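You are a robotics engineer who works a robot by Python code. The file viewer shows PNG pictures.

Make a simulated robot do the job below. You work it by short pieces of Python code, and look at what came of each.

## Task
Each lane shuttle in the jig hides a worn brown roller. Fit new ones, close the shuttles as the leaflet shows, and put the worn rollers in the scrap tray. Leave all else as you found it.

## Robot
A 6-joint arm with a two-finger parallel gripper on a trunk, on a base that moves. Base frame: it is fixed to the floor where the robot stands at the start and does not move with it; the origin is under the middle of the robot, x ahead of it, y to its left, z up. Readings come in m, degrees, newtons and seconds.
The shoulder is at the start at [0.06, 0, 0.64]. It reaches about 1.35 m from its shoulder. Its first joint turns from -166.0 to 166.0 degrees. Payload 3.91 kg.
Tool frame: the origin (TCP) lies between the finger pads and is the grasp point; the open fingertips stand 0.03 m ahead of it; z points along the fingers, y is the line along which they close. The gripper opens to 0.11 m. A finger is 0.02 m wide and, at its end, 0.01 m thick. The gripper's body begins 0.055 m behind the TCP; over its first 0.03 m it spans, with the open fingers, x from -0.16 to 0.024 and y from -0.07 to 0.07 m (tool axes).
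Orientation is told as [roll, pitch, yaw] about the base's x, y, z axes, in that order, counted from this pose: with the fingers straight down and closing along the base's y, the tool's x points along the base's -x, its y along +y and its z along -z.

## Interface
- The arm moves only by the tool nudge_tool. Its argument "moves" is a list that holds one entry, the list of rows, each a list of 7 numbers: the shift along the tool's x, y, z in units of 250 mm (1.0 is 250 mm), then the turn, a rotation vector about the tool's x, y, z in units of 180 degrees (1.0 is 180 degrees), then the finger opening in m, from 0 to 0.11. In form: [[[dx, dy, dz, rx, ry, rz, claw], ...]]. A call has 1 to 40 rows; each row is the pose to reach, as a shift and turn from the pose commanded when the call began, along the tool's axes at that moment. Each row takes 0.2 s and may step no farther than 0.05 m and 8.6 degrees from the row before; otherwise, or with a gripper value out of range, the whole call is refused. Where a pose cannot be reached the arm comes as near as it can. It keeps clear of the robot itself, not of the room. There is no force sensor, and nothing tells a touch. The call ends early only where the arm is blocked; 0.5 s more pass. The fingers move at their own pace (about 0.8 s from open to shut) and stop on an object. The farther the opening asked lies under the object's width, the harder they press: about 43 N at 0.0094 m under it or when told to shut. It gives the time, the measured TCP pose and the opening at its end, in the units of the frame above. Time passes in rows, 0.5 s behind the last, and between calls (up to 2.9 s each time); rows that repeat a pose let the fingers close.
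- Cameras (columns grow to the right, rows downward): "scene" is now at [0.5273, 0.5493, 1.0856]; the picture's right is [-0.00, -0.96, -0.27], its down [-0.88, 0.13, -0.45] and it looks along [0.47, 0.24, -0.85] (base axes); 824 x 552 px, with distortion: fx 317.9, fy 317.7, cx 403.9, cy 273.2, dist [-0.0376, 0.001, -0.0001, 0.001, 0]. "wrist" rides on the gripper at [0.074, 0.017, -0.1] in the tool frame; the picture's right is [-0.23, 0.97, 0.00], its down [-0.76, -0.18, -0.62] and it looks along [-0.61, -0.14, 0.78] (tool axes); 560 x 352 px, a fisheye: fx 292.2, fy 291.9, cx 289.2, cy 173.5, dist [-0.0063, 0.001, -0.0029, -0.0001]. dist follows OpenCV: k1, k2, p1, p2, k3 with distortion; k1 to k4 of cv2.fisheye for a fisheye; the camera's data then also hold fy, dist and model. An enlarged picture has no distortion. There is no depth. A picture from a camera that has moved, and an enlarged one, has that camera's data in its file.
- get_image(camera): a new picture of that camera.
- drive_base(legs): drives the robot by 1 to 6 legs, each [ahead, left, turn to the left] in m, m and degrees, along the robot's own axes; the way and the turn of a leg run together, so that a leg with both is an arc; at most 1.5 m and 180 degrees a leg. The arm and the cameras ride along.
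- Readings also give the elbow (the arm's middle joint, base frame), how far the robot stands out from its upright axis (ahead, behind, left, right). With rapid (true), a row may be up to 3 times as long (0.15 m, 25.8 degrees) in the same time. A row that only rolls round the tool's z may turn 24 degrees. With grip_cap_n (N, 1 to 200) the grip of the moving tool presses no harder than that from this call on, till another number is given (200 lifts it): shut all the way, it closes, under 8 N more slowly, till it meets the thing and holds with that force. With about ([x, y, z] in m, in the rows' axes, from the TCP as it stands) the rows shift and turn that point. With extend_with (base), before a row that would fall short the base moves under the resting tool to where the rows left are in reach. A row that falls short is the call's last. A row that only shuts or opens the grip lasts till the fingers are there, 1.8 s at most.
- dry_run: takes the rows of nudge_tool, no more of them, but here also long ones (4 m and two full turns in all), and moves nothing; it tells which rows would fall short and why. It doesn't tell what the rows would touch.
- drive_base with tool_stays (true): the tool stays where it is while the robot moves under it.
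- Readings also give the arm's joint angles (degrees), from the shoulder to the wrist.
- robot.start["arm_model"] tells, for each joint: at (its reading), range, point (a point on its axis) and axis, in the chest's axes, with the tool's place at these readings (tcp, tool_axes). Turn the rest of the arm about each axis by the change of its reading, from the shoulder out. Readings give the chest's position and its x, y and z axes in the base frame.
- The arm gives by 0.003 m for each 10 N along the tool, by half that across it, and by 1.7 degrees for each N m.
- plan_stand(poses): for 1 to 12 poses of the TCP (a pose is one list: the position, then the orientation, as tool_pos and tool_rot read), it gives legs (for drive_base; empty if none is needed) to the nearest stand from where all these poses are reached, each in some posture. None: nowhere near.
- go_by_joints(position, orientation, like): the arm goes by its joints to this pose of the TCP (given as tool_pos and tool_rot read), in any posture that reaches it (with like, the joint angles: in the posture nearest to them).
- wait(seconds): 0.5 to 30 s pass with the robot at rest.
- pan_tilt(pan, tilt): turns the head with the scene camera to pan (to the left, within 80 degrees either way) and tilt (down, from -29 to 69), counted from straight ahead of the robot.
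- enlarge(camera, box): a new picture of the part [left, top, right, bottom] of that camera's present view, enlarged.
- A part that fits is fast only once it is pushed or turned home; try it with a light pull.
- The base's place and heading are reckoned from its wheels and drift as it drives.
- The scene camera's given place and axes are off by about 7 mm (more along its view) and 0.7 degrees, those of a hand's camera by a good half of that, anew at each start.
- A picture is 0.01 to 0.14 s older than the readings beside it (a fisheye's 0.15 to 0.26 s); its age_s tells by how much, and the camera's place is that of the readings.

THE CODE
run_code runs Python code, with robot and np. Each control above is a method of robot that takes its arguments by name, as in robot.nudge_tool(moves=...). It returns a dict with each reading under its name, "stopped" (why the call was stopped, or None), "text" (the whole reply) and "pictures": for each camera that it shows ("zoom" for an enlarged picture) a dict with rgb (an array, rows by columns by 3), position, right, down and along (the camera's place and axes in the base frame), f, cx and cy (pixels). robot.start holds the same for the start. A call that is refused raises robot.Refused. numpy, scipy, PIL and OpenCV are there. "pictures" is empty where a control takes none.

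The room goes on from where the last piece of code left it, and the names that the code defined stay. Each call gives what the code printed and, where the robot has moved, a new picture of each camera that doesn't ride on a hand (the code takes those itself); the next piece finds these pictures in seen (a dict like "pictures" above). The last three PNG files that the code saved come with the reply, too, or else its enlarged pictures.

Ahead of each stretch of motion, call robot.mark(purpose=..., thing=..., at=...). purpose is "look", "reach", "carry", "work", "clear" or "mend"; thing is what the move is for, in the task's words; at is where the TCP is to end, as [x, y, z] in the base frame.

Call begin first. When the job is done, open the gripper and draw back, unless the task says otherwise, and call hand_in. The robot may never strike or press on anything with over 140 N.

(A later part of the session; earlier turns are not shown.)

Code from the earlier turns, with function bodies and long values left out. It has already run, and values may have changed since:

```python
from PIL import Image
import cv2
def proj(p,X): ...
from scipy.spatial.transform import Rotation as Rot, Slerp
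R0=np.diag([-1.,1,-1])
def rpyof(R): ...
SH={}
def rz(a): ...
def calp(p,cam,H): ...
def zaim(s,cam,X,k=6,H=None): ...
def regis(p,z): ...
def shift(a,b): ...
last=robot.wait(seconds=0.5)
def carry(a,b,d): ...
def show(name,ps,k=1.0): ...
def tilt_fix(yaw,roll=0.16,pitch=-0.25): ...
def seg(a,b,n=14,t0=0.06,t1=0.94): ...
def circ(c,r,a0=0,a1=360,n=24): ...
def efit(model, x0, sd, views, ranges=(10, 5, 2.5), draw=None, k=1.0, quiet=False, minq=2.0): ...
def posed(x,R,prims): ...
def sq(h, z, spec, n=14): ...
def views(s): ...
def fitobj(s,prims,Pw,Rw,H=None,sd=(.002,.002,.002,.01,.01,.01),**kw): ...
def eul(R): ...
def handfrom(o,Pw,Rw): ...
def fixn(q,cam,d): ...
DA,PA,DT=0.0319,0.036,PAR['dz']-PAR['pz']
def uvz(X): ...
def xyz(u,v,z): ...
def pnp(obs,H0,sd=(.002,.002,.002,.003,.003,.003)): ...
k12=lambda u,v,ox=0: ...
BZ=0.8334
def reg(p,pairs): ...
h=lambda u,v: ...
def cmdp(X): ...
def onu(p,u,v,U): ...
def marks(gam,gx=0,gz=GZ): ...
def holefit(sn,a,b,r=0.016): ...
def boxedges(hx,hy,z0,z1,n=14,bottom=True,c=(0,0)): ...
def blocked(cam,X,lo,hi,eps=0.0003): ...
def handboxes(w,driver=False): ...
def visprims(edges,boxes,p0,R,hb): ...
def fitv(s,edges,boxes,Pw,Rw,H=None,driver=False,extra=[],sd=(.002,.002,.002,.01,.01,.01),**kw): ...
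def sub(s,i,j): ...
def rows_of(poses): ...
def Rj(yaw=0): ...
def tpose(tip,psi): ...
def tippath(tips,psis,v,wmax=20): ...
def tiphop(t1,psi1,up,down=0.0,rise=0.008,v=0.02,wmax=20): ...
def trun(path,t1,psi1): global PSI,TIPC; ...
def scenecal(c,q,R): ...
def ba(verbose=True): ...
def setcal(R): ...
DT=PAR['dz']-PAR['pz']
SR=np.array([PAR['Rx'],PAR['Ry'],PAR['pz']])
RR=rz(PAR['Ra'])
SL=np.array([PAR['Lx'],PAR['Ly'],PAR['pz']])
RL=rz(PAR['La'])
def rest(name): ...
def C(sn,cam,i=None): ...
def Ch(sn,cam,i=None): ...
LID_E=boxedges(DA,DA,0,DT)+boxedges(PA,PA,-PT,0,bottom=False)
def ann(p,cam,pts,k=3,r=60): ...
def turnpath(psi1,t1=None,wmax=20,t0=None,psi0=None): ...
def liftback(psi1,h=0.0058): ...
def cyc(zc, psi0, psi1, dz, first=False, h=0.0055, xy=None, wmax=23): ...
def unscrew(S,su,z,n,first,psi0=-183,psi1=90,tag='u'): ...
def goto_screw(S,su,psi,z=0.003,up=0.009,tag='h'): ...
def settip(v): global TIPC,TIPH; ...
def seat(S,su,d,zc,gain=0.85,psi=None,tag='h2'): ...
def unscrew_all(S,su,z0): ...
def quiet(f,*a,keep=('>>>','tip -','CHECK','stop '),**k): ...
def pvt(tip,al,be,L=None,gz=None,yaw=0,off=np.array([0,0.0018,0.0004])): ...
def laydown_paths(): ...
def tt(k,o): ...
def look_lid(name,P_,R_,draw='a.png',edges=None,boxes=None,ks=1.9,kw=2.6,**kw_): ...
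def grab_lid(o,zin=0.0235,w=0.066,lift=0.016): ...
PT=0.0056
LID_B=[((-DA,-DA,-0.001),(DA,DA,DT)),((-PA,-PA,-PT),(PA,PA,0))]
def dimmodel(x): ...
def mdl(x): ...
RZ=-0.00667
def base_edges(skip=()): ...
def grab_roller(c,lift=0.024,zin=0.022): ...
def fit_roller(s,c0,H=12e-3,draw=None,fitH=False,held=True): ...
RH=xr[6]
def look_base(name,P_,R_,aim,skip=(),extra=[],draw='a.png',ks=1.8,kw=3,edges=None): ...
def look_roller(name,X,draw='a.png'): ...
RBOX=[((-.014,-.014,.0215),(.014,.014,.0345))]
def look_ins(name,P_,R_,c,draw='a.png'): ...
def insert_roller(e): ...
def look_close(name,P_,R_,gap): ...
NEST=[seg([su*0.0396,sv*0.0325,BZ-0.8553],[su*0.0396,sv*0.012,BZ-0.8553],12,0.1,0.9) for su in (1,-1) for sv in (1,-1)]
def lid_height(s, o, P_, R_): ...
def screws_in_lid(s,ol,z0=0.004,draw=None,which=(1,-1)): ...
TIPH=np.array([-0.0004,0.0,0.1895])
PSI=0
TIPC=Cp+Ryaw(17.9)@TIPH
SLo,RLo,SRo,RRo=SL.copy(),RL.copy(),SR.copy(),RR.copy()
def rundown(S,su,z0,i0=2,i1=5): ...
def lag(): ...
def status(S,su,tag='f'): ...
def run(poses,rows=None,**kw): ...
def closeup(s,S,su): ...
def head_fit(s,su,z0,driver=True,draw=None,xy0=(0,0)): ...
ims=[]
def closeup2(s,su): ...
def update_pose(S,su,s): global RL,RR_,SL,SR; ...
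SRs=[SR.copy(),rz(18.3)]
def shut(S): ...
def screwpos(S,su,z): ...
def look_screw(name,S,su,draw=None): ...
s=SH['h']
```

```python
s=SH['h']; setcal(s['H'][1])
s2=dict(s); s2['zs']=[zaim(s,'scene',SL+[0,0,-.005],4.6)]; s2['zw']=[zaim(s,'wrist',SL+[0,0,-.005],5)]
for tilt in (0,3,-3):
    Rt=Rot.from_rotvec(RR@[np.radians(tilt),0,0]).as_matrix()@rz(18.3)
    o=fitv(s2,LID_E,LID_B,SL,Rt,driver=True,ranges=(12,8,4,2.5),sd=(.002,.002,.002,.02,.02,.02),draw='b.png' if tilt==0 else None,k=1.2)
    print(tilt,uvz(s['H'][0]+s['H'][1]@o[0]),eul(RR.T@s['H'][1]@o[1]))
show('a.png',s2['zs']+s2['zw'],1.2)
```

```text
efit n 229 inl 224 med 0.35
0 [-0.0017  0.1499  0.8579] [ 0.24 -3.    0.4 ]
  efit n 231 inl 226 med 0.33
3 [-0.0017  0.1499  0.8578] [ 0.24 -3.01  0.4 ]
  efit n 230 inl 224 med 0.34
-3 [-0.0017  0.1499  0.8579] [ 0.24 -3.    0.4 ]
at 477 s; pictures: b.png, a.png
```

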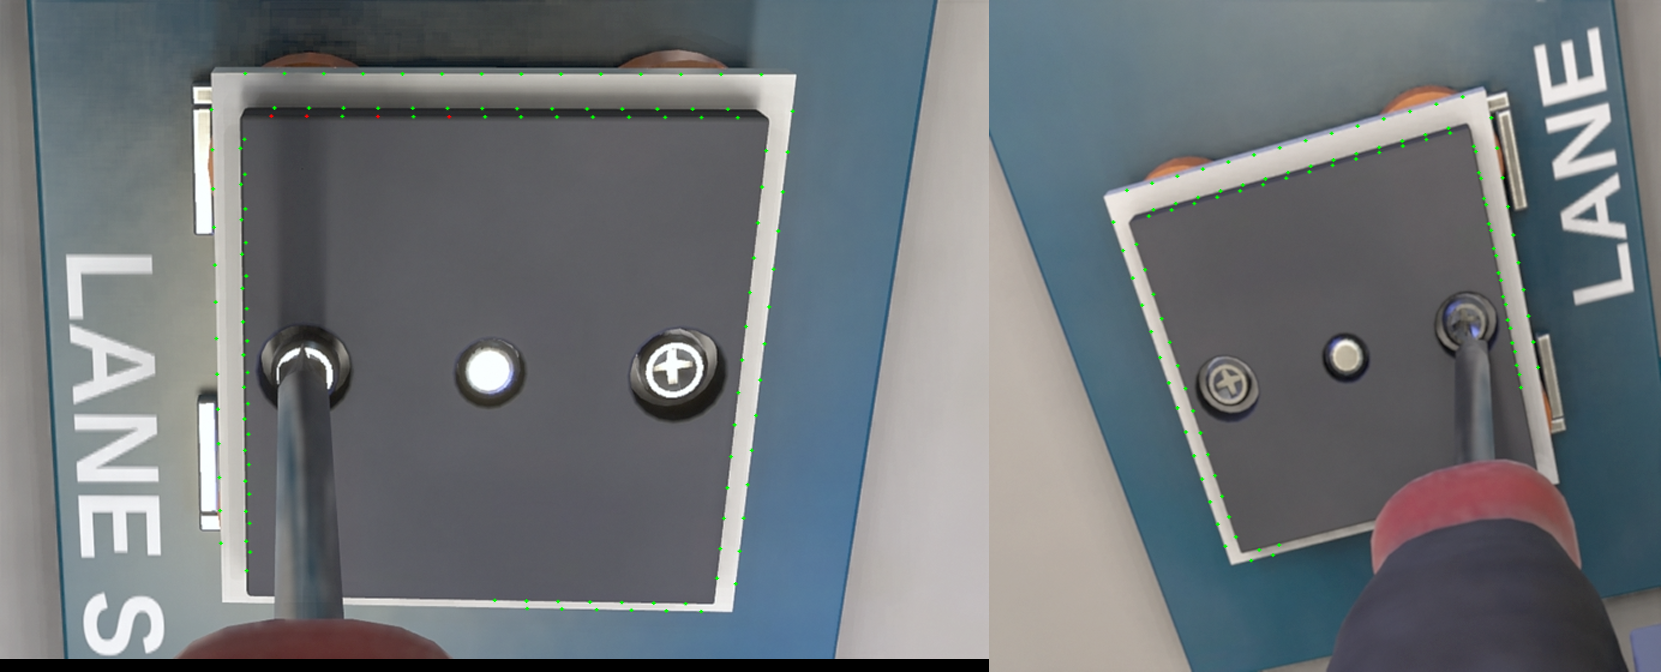

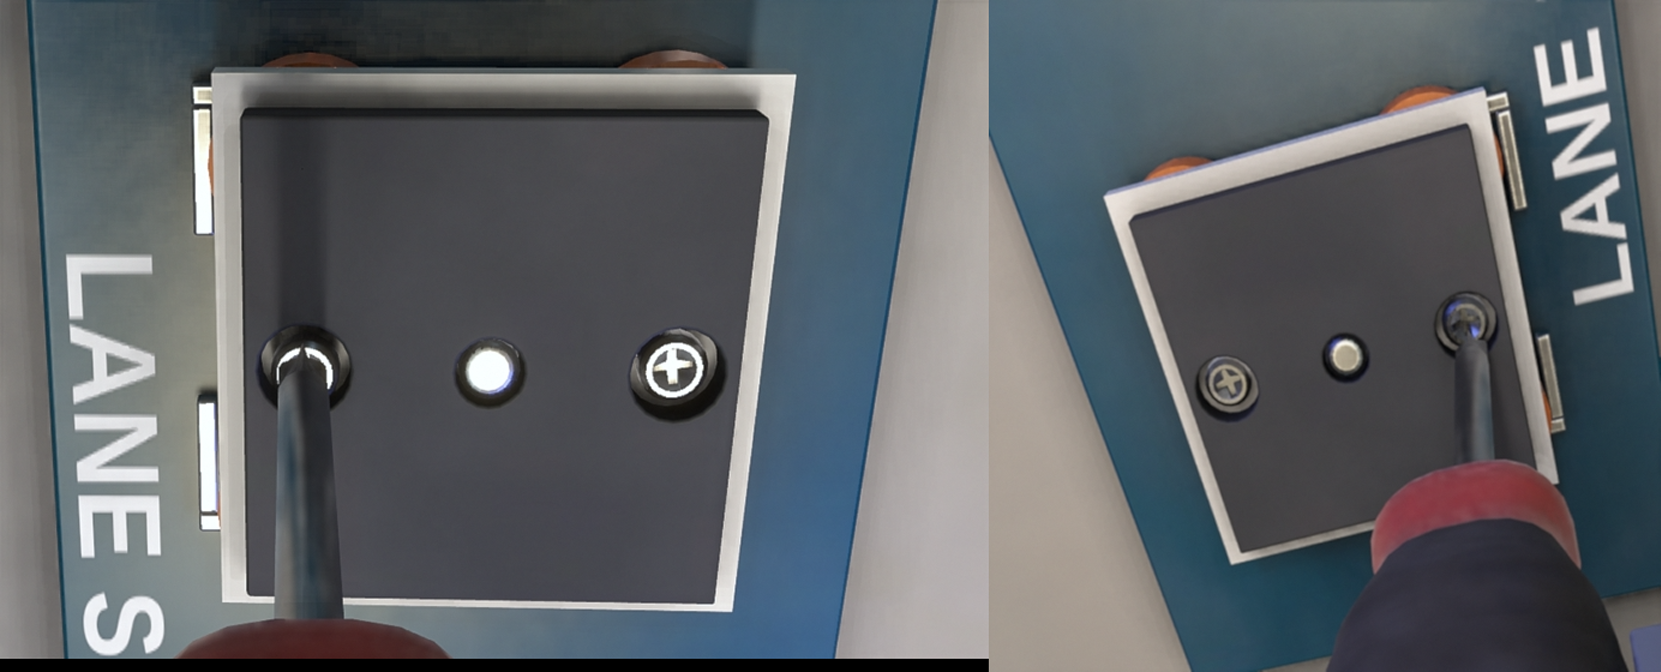

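```python
print(NEST)
s=rest('t1')
X=xyz(0,0.15,0.845)
a=zaim(s,'scene',X,2.2); b=zaim(s,'wrist',X,2.6)
Image.fromarray(a['rgb']).save('a.png'); Image.fromarray(b['rgb']).save('b.png')
show('c.png',[s['scene'],s['wrist']])
```

```text
[(array([[ 0.0396    ,  0.03045   , -0.0219    ],
       [ 0.0396    ,  0.02895909, -0.0219    ],
       [ 0.0396    ,  0.02746818, -0.0219    ],
       [ 0.0396    ,  0.02597727, -0.0219    ],
       [ 0.0396    ,  0.02448636, -0.0219    ],
       [ 0.0396    ,  0.02299545, -0.0219    ],
       [ 0.0396    ,  0.02150455, -0.0219    ],
       [ 0.0396    ,  0.02001364, -0.0219    ],
       [ 0.0396    ,  0.01852273, -0.0219    ],
       [ 0.0396    ,  0.01703182, -0.0219    ],
       [ 0.0396    ,  0.01554091, -0.0219    ],
       [ 0.0396    ,  0.01405   , -0.0219    ]]), array([[ 0., -1.,  0.],
       [ 0., -1.,  0.],
       [ 0., -1.,  0.],
       [ 0., -1.,  0.],
       [ 0., -1.,  0.],
       [ 0., -1.,  0.],
       [ 0., -1.,  0.],
       [ 0., -1.,  0.],
       [ 0., -1.,  0.],
       [ 0., -1.,  0.],
       [ 0., -1.,  0.],
       [ 0., -1.,  0.]])), (array([[ 0.0396    , -0.03045   , -0.0219    ],
       [ 0.0396    , -0.02895909, -0.0219    ],
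       [ 0.0396    , -0.02746818, -0.0219    ],
       [ 0.0396    , -0.02597727, -0.0219    ],
       [ 0.0396    , -0.02448636, -0.0219    ],
       [ 0.0396    , -0.02299545, -0.0219    ],
       [ 0.0396    , -0.02150455, -0.0219    ],
       [ 0.0396    , -0.02001364, -0.0219    ],
       [ 0.0396    , -0.01852273, -0.0219    ],
       [ 0.0396    , -0.01703182, -0.0219    ],
       [ 0.0396    , -0.01554091, -0.0219    ],
       [ 0.0396    , -0.01405   , -0.0219    ]]), array([[0., 1., 0.],
       [0., 1., 0.],
       [0., 1., 0.],
       [0., 1., 0.],
       [0., 1., 0.],
       [0., 1., 0.],
       [0., 1., 0.],
       [0., 1., 0.],
       [0., 1., 0.],
       [0., 1., 0.],
       [0., 1., 0.],
       [0., 1., 0.]])), (array([[-0.0396    ,  0.03045   , -0.0219    ],
       [-0.0396    ,  0.02895909, -0.0219    ],
       [-0.0396    ,  0.02746818, -0.0219    ],
       [-0.0396    ,  0.02597727, -0.0219    ],
       [-0.0396    ,  0.02448636, -0.0219    ],
       [-0.0396    ,  0.02299545, -0.0219    ],
       [-0.0396    ,  0.02150455, -0.0219    ],
       [-0.0396    ,  0.02001364, -0.0219    ],
       [-0.0396    ,  0.01852273, -0.0219    ],
       [-0.0396    ,  0.01703182, -0.0219    ],
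       [-0.0396    ,  0.01554091, -0.0219    ],
       [-0.0396    ,  0.01405   , -0.0219    ]]), array([[ 0., -1.,  0.],
       [ 0., -1.,  0.],
       [ 0., -1.,  0.],
       [ 0., -1.,  0.],
       [ 0., -1.,  0.],
       [ 0., -1.,  0.],
       [ 0., -1.,  0.],
       [ 0., -1.,  0.],
       [ 0., -1.,  0.],
       [ 0., -1.,  0.],
       [ 0., -1.,  0.],
       [ 0., -1.,  0.]])), (array([[-0.0396    , -0.03045   , -0.0219    ],
       [-0.0396    , -0.02895909, -0.0219    ],
       [-0.0396    , -0.02746818, -0.0219    ],
       [-0.0396    , -0.02597727, -0.0219    ],
       [-0.0396    , -0.02448636, -0.0219    ],
       [-0.0396    , -0.02299545, -0.0219    ],
       [-0.0396    , -0.02150455, -0.0219    ],
       [-0.0396    , -0.02001364, -0.0219    ],
       [-0.0396    , -0.01852273, -0.0219    ],
       [-0.0396    , -0.01703182, -0.0219    ],
       [-0.0396    , -0.01554091, -0.0219    ],
       [-0.0396    , -0.01405   , -0.0219    ]]), array([[0., 1., 0.],
       [0., 1., 0.],
       [0., 1., 0.],
       [0., 1., 0.],
       [0., 1., 0.],
       [0., 1., 0.],
       [0., 1., 0.],
       [0., 1., 0.],
       [0., 1., 0.],
       [0., 1., 0.],
       [0., 1., 0.],
       [0., 1., 0.]]))]
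t1 hand [0.5025 0.7755 1.0557] [-6.0000e-02 -5.0000e-02  1.0778e+02] vs cmd [-2.4  0.4  0.7] read [0.5033, 0.776, 1.0561] w 0.0314
at 477 s; pictures: scene, a.png, b.png, c.png
```

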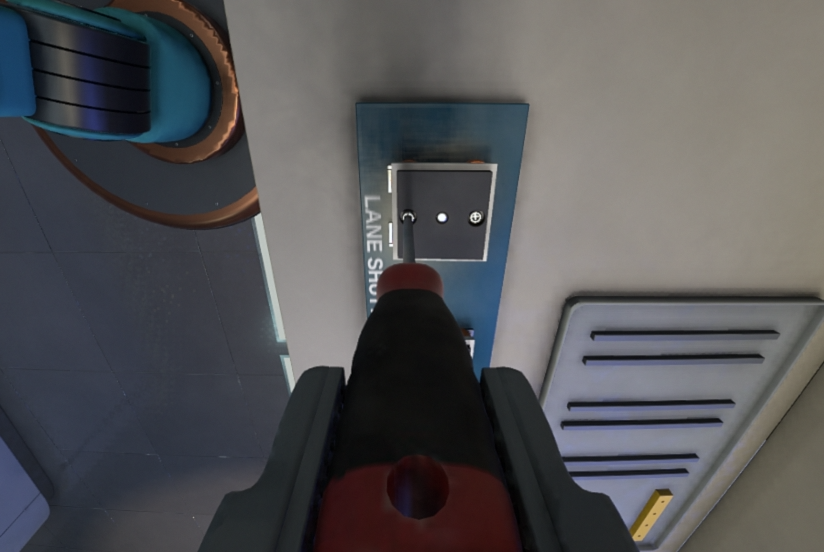

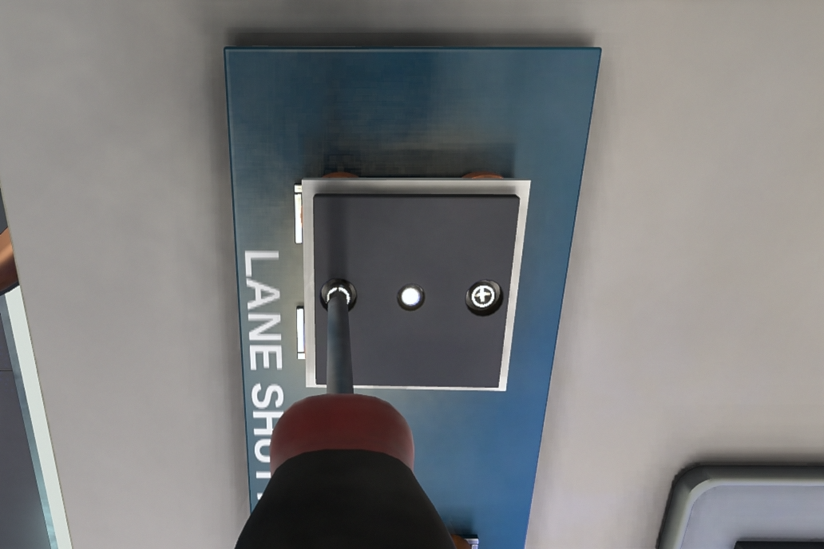

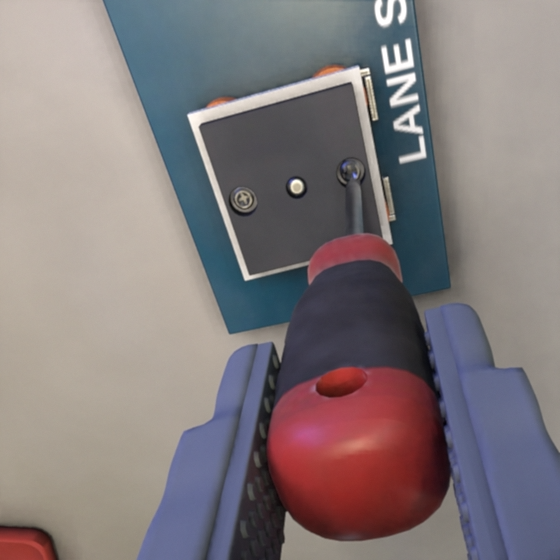

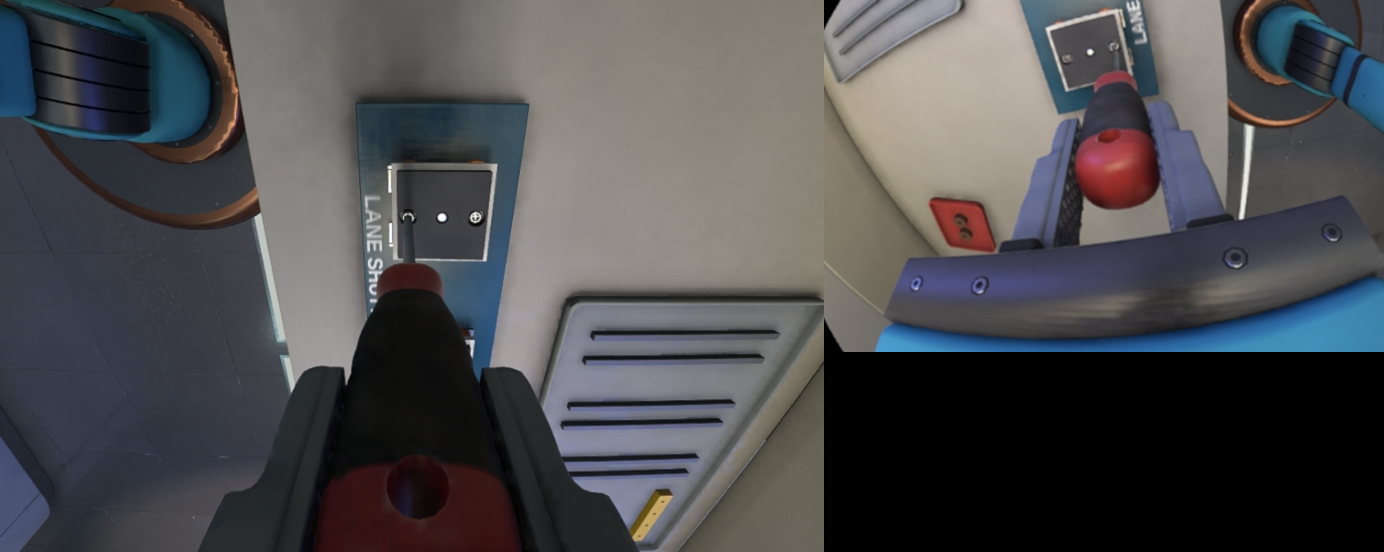

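```python
print(list(SH.keys()))
print(RZ,RH,PT,DT,DA,PA,RBOX,BZ)
for k,s in SH.items():
    if 'H' in s: print(k,uvz(s['H'][0]),np.round(rpyof(s['H'][1]),0),len(s['zs']),len(s['zw']))
```

```text
['s0', 's1', 's2', 's3', 's4', 's5', 'd1', 'd2', 'd3', 'd4', 'e1', 'e2', 'e3', 'e4', 'e5', 'e6', 'u', 'h', 'h2', 't1', 'p1', 'l1', 'l2', 'l3', 'l4', 'r1', 'r2', 'r4', 'w1', 'w2', 'w3', 'w3b', 'w4', 'w5', 'n1', 'n2', 'n3', 'n4', 'n5', 'n6', 'c1', 'c2', 'c3', 'c4', 'c5', 'c6', 'c7', 'c8', 'c9', 'c10', 'g1', 'g2', 'f']
-0.00667 0.010955351001512282 0.0056 0.006715700994658458 0.0319 0.036 [((-0.014, -0.014, 0.0215), (0.014, 0.014, 0.0345))] 0.8334
s1 [-6.000e-04 -2.300e-03  1.001e+00] [-0.  0. 17.] 4 4
s2 [-5.000e-04  0.000e+00  9.178e-01] [-0.  0. 18.] 1 2
s3 [-2.00e-04  8.00e-04  8.86e-01] [-0. -0. 18.] 1 1
s4 [-7.00e-04 -1.00e-03  8.99e-01] [ 0. -0. 18.] 1 1
s5 [-2.000e-04  7.000e-04  8.863e-01] [-0. -0. 18.] 1 1
d1 [0.2687 0.2264 0.9249] [-0. -0. 18.] 2 1
d2 [0.2738 0.2214 0.8513] [-0.  0. 17.] 0 0
d3 [0.1113 0.2049 1.0021] [ -0. -28.  18.] 0 0
d4 [0.0653 0.205  1.0122] [-0.  0. 18.] 2 2
e1 [0.0223 0.149  1.06  ] [  -0.    0. -162.] 3 2
e2 [0.0234 0.1508 1.0511] [   0.    0. -162.] 1 1
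e3 [0.022  0.1503 1.046 ] [   0.    0. -162.] 1 1
e4 [0.0233 0.1496 1.0468] [  0.   0. -72.] 1 1
e5 [0.0228 0.151  1.0475] [  0.   0. 108.] 1 1
e6 [0.0233 0.1501 1.0516] [   0.    0. -162.] 1 1
u [0.0236 0.1502 1.0468] [  -0.    0. -162.] 1 1
h [-0.0268  0.1503  1.0556] [ -0.  -0. 108.] 1 1
h2 [0.0235 0.1496 1.051 ] [  0.   0. 108.] 1 1
t1 [-0.0267  0.1503  1.0557] [ -0.  -0. 108.] 0 0
p1 [0.2749 0.2211 0.8527] [-0.  0. 18.] 0 0
l1 [-4.000e-04  1.503e-01  8.980e-01] [ 0.  0. 18.] 1 1
l2 [0.0012 0.1502 0.896 ] [ 0. -0. 19.] 1 1
l3 [ 0.2062 -0.0985  0.8715] [-0.  0. 18.] 1 1
l4 [ 0.2072 -0.096   0.8596] [-0. -0. 18.] 1 1
r1 [-1.000e-04  4.000e-04  8.975e-01] [ 0. -0. 18.] 1 1
r2 [0.0031 0.0016 0.899 ] [ 0.  0. 18.] 1 1
r4 [ 0.206  -0.1945  0.8607] [ 0.  0. 18.] 1 1
w1 [-0.0243 -0.0234  0.9033] [ -0.   0. 108.] 1 1
w2 [-0.0234 -0.0236  0.8933] [ -0.  -0. 108.] 1 1
w3 [0.3232 0.4154 0.8564] [ -0.  -0. 108.] 0 0
w3b [0.3232 0.4154 0.8564] [ -0.  -0. 108.] 1 0
w4 [0.0239 0.1744 0.9013] [ -0.  -0. 108.] 1 1
w5 [0.0227 0.1748 0.8951] [  0.  -0. 108.] 1 1
n1 [ 0.2532 -0.0304  0.8795] [ -0.   0. 108.] 1 1
n2 [0.0235 0.1739 0.8908] [ -0.   0. 108.] 1 1
n3 [0.0226 0.1752 0.87  ] [ -0.   0. 108.] 1 1
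n4 [ 0.3158 -0.3772  0.8826] [ 0. -0. 18.] 1 1
n5 [-0.0234 -0.0243  0.8909] [ -0.  -0. 108.] 1 1
n6 [-0.0237 -0.0236  0.8705] [ -0.  -0. 108.] 1 1
c1 [ 0.2049 -0.1965  0.8786] [ 0. -0. 18.] 1 1
c2 [5.000e-04 3.000e-04 8.941e-01] [ 0. -0. 19.] 1 1
c3 [ 2.000e-04 -3.000e-04  8.841e-01] [ 0.  0. 18.] 1 1
c4 [-1.000e-04  5.000e-04  8.783e-01] [ 0. -0. 18.] 1 1
c5 [-1.000e-04  2.200e-03  8.776e-01] [ 0.  0. 18.] 1 1
c6 [ 0.2043 -0.0969  0.8789] [ 0.  0. 18.] 1 1
c7 [5.000e-04 1.503e-01 8.943e-01] [ 0.  0. 19.] 1 1
c8 [-0.001   0.1505  0.8843] [ 0.  0. 19.] 1 1
c9 [-5.000e-04  1.494e-01  8.795e-01] [ 0.  0. 19.] 1 1
c10 [1.000e-04 1.491e-01 8.787e-01] [ 0.  0. 19.] 1 1
g1 [0.269  0.2224 0.9098] [-0.  0. 18.] 1 1
g2 [0.0645 0.2048 1.0132] [ 0.  0. 18.] 1 1
f [0.0233 0.1516 1.0466] [   0.    0. -161.] 1 1
at 477 s; pictures: none, as the robot has not moved
```

```python
show('a.png',[SH['c7']['zs'][0],SH['c7']['zw'][0]])
show('b.png',[SH['w4']['zs'][0],SH['w4']['zw'][0]])
show('c.png',[SH['l3']['scene'],SH['s4']['zs'][0]])
```

```text
at 477 s; pictures: a.png, b.png, c.png
```

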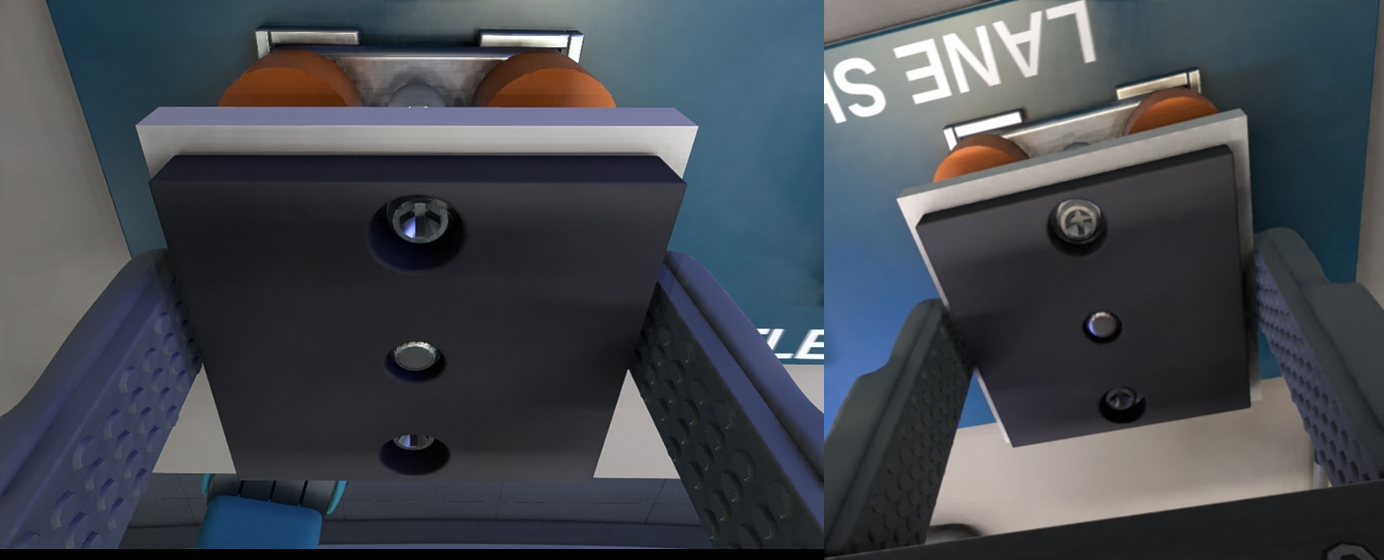

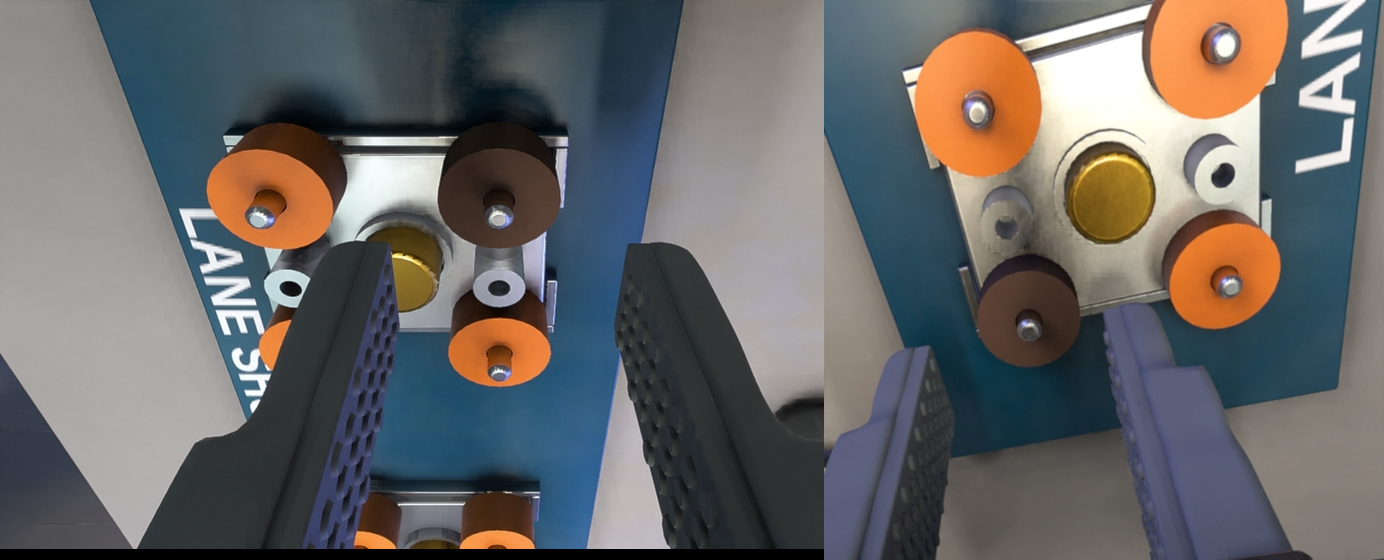

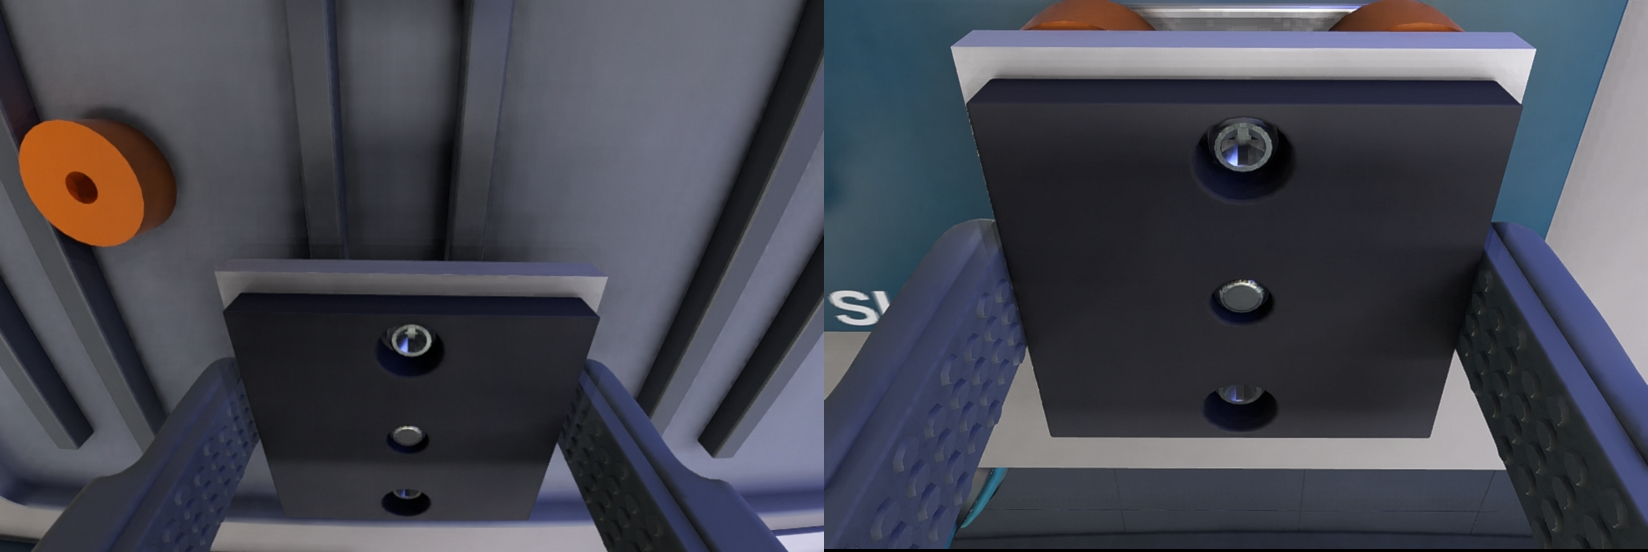

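```python
s=SH['t1']; setcal(s['H'][1])
s['zs']=[zaim(s,'scene',SLo,3.4)]; s['zw']=[zaim(s,'wrist',SLo,4)]
Rt=RR@Rot.from_euler('xyz',[0.2,-3,0.4],degrees=True).as_matrix()
o=fitv(s,LID_E,LID_B,xyz(-.0017,.1499,.8579),Rt,driver=True,ranges=(14,8,4,2.5),sd=(.002,.002,.002,.02,.02,.02),quiet=True); s['o']=o
Pw=s['H'][0]+s['H'][1]@o[0]; Rw=s['H'][1]@o[1]
print(uvz(Pw),eul(RR.T@Rw))
def over(p,cam,H,curves,c0,k=4,r=(120,50)):
    ph=calp(p,cam,H); c=proj(ph,c0); M=np.array([[k,0,r[0]*k-c[0]*k],[0,k,r[1]*k-c[1]*k]],float)
    im=cv2.warpAffine(p['rgb'],M,(2*r[0]*k,2*r[1]*k),flags=cv2.INTER_CUBIC); im=(255*(im/255.)**0.6).astype(np.uint8)
    for X,col in curves:
        for q in np.atleast_2d(proj(ph,X)):
            q=(q-c)*k+np.array(r)*k; cv2.circle(im,(int(q[0]*8),int(q[1]*8)),9,col,-1,cv2.LINE_AA,3)
    return im
def rollers(P,R,sv): return np.vstack([circ([a*.024,sv*.024,RZ-.011],.013,n=60)[0] for a in (1,-1)])@R.T+P
Pf=xyz(0,.1502,.8555)
zs=zaim(s,'scene',xyz(0,.15+.036,.84),4.0); zw=zaim(s,'wrist',xyz(0,.15-.036,.84),5)
s['t_s'],s['t_w']=zs,zw
A=over(zs,'scene',s['H'],[(rollers(Pw,Rw,1),(0,255,0)),(rollers(Pf,RR,1),(255,0,255))],xyz(0,.15+.033,.84),3,(250,70))
B=over(zw,'wrist',s['H'],[(rollers(Pw,Rw,-1),(0,255,0)),(rollers(Pf,RR,-1),(255,0,255))],xyz(0,.15-.033,.84),3,(250,90))
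Image.fromarray(np.vstack([A,B])).save('a.png')
A=over(zs,'scene',s['H'],[],xyz(0,.15+.033,.84),3,(250,70))
B=over(zw,'wrist',s['H'],[],xyz(0,.15-.033,.84),3,(250,90))
Image.fromarray(np.vstack([A,B])).save('b.png')
```

```text
[-0.0017  0.1499  0.8579] [ 0.22 -3.04  0.44]
at 477 s; pictures: a.png, b.png
```

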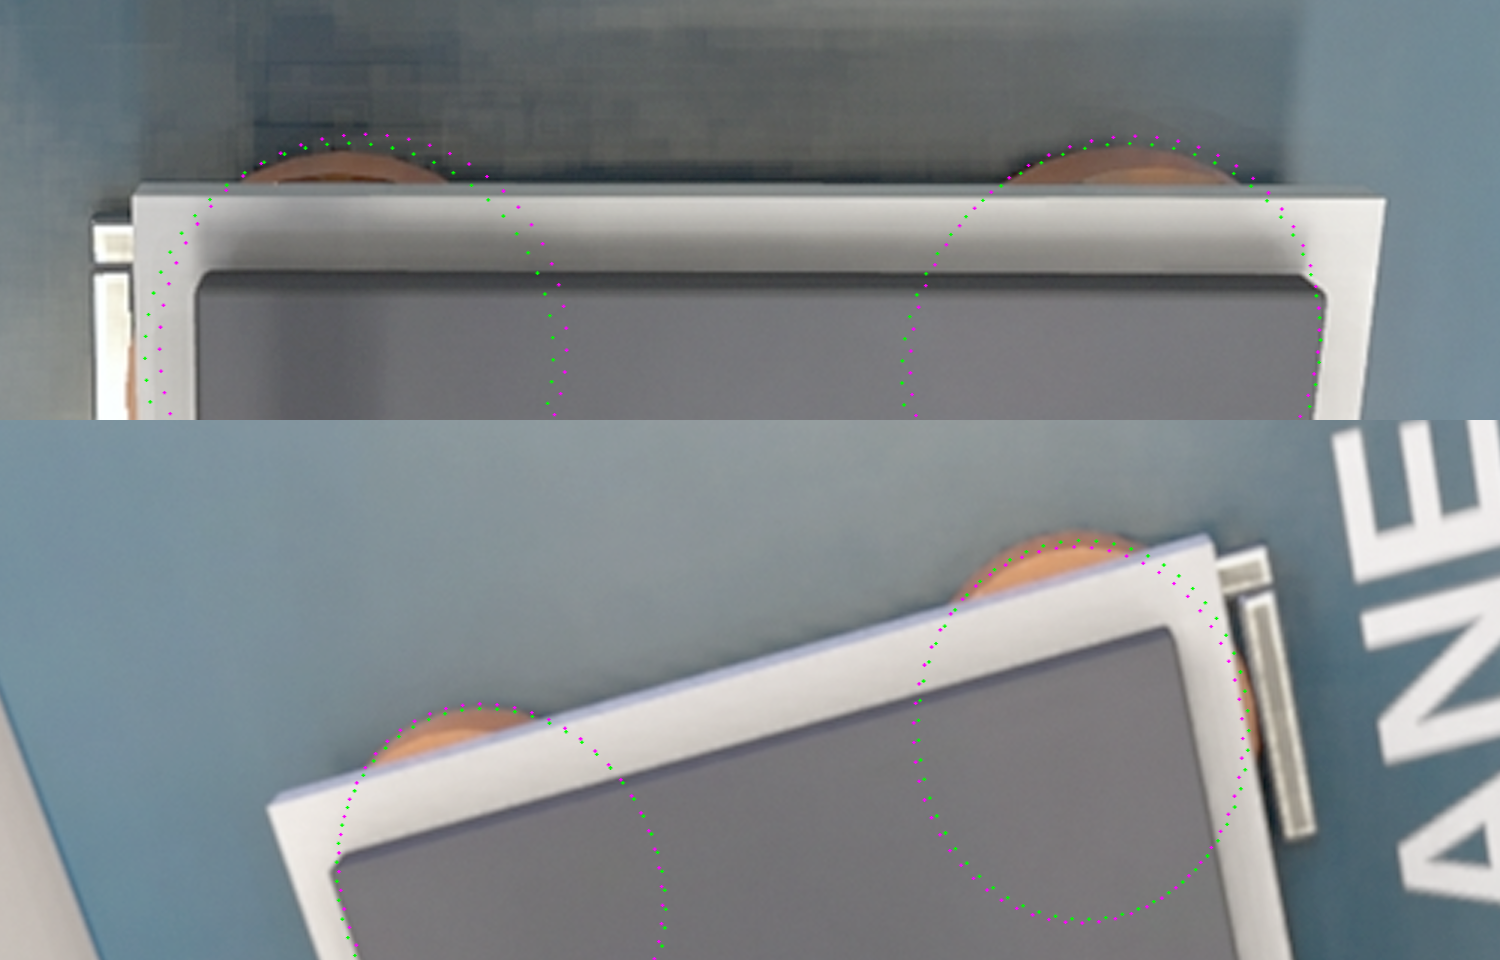

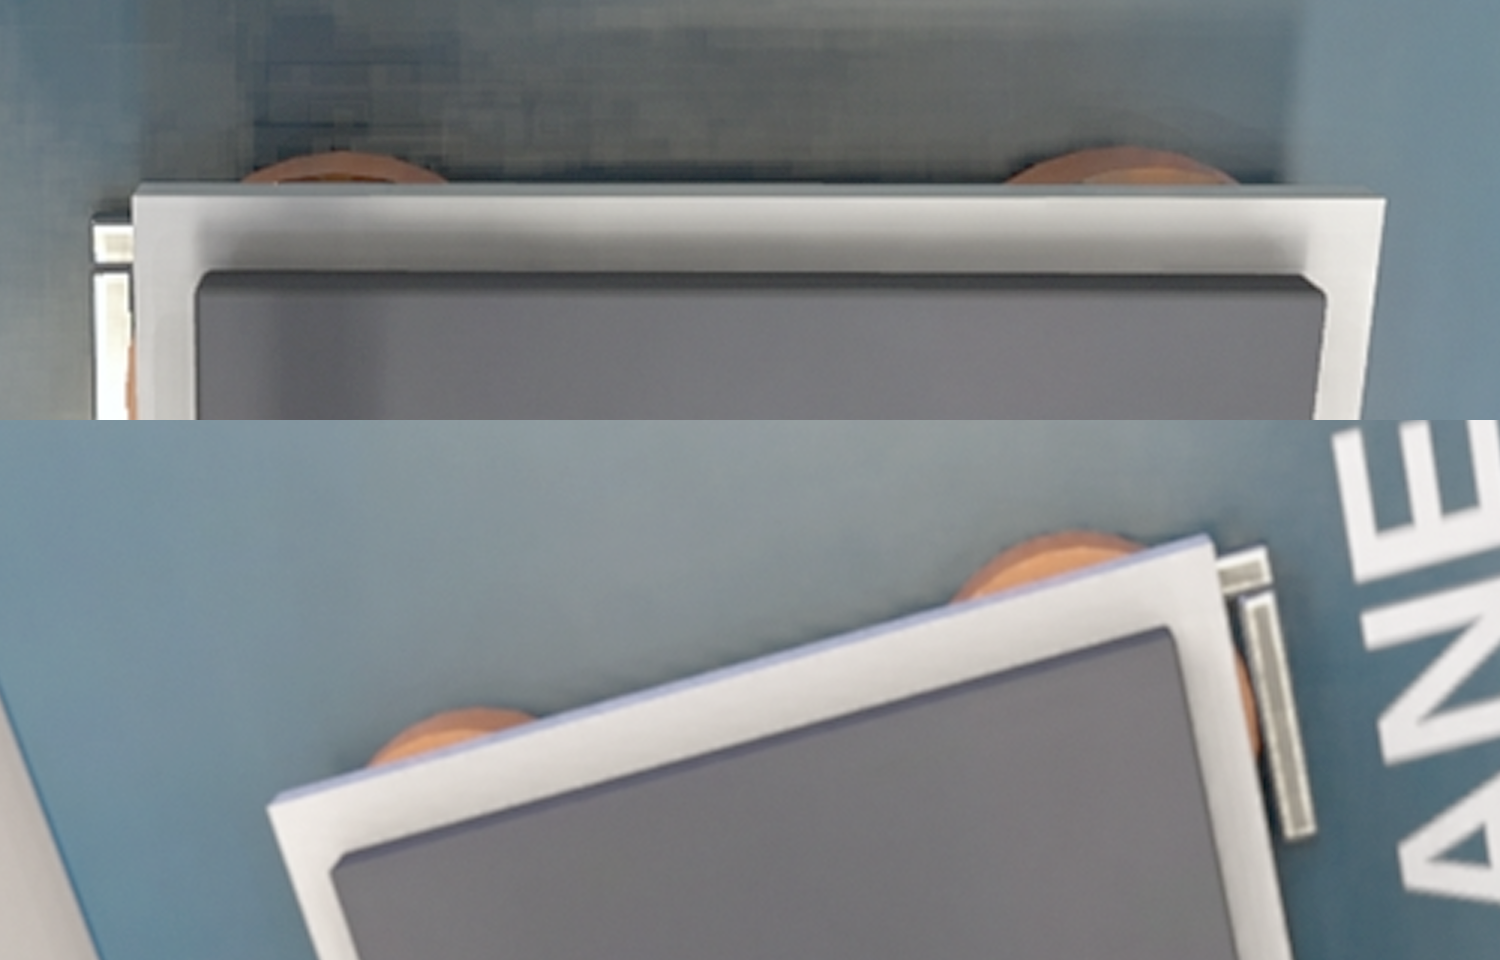

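```python
zs=zaim(s,'scene',xyz(-.038,.15,.8334),4.0); zw=zaim(s,'wrist',xyz(-.038,.15,.8334),5)
A=over(zs,'scene',s['H'],[],xyz(-.038,.15,.8334),3,(70,200))
B=over(zw,'wrist',s['H'],[],xyz(-.038,.15,.8334),3,(110,200))
Image.fromarray(np.hstack([A,B])).save('a.png')
```

```text
at 477 s; pictures: a.png
```

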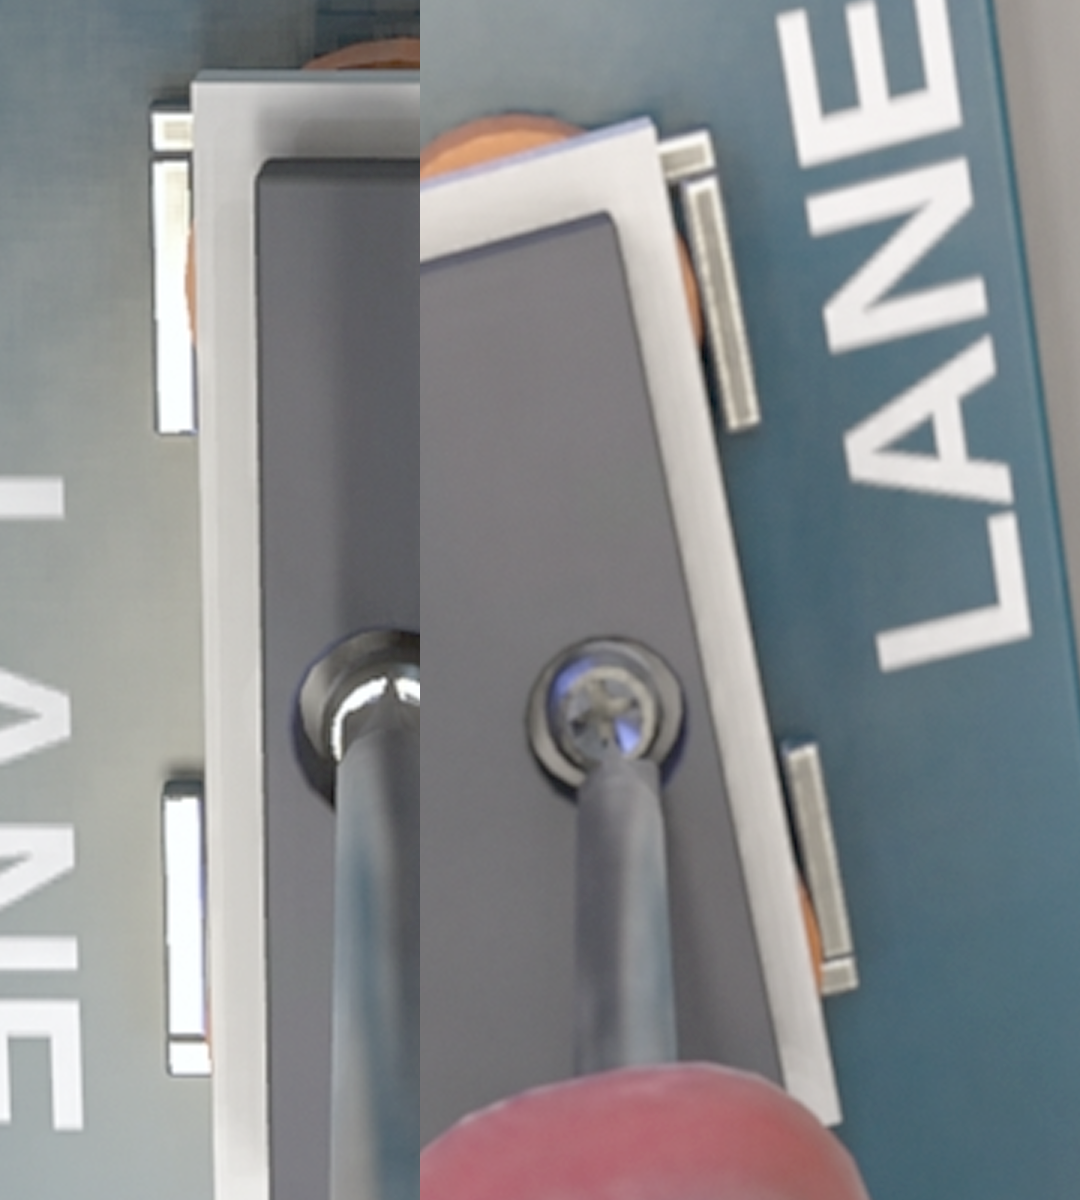

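```python
def bp(p,cam,H,uv,z):
    ph=calp(p,cam,H); d=np.stack([ph['right'],ph['down'],ph['along']]).T@[(uv[0]-ph['cx'])/ph['f'],(uv[1]-ph['cy'])/ph.get('fy',ph['f']),1]
    return ph['position']+d*(z-ph['position'][2])/d[2]
c0=xyz(-.038,.15,.8334)
cs=proj(calp(zs,'scene',s['H']),c0); cw=proj(calp(zw,'wrist',s['H']),c0)
for nm,q in [('L outer corner',(153,113)),('L rail inner',(154,151)),('L brk end',(159,432)),('L brk end in',(193,432)),('R brk end',(165,795)),('R brk in',(201,795)),('R rail in',(170,1041)),('R outer',(171,1073))]:
    print('s',nm,uvz(bp(zs,'scene',s['H'],cs+(np.array(q)-[210,600])/3,.8334)))
for nm,q in [('R outer',(708,133)),('R rail in',(715,165)),('R brk end',(760,423)),('R brk in',(728,431)),('L brk end',(816,743)),('L brk in',(787,751)),('L rail in',(851,957)),('L outer',(857,985))]:
    print('w',nm,uvz(bp(zw,'wrist',s['H'],cw+(np.array(q)-[420+330,600])/3,.8334)))
for a in (1,-1):
    for b in (1,-1): print('base corner',a,b,uvz(Pw+Rw@[a*.036,b*.030,-.026]))
# base size from earlier picture
s_=SH['w4']; setcal(s_['H'][1]); p=s_['zs'][0]
show('a.png',[p],2.0)
s_=SH['c7']; im=s_['zs'][0]['rgb'][0:130,220:620]; im2=s_['zw'][0]['rgb'][40:220,90:420]
Image.fromarray(np.vstack([cv2.resize(im,(1600,520),interpolation=cv2.INTER_CUBIC),cv2.resize(im2,(1600,873),interpolation=cv2.INTER_CUBIC)])).save('b.png')
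setcal(s['H'][1])
```

```text
s L outer corner [-0.0412  0.1811  0.8334]
s L rail inner [-0.0412  0.1788  0.8334]
s L brk end [-0.0412  0.1611  0.8334]
s L brk end in [-0.039   0.1611  0.8334]
s R brk end [-0.0413  0.1365  0.8334]
s R brk in [-0.0388  0.1365  0.8334]
s R rail in [-0.0412  0.1186  0.8334]
s R outer [-0.0412  0.1162  0.8334]
w R outer [-0.0411  0.1174  0.8334]
w R rail in [-0.0412  0.1196  0.8334]
w R brk end [-0.0412  0.1375  0.8334]
w R brk in [-0.0386  0.1375  0.8334]
w L brk end [-0.0413  0.162   0.8334]
w L brk in [-0.0388  0.1621  0.8334]
w L rail in [-0.0411  0.1798  0.8334]
w L outer [-0.0412  0.1822  0.8334]
base corner 1 1 [0.0354 0.1803 0.8339]
base corner 1 -1 [0.0358 0.1203 0.8337]
base corner -1 1 [-0.0365  0.1798  0.8301]
base corner -1 -1 [-0.0361  0.1198  0.8299]
at 477 s; pictures: a.png, b.png
```

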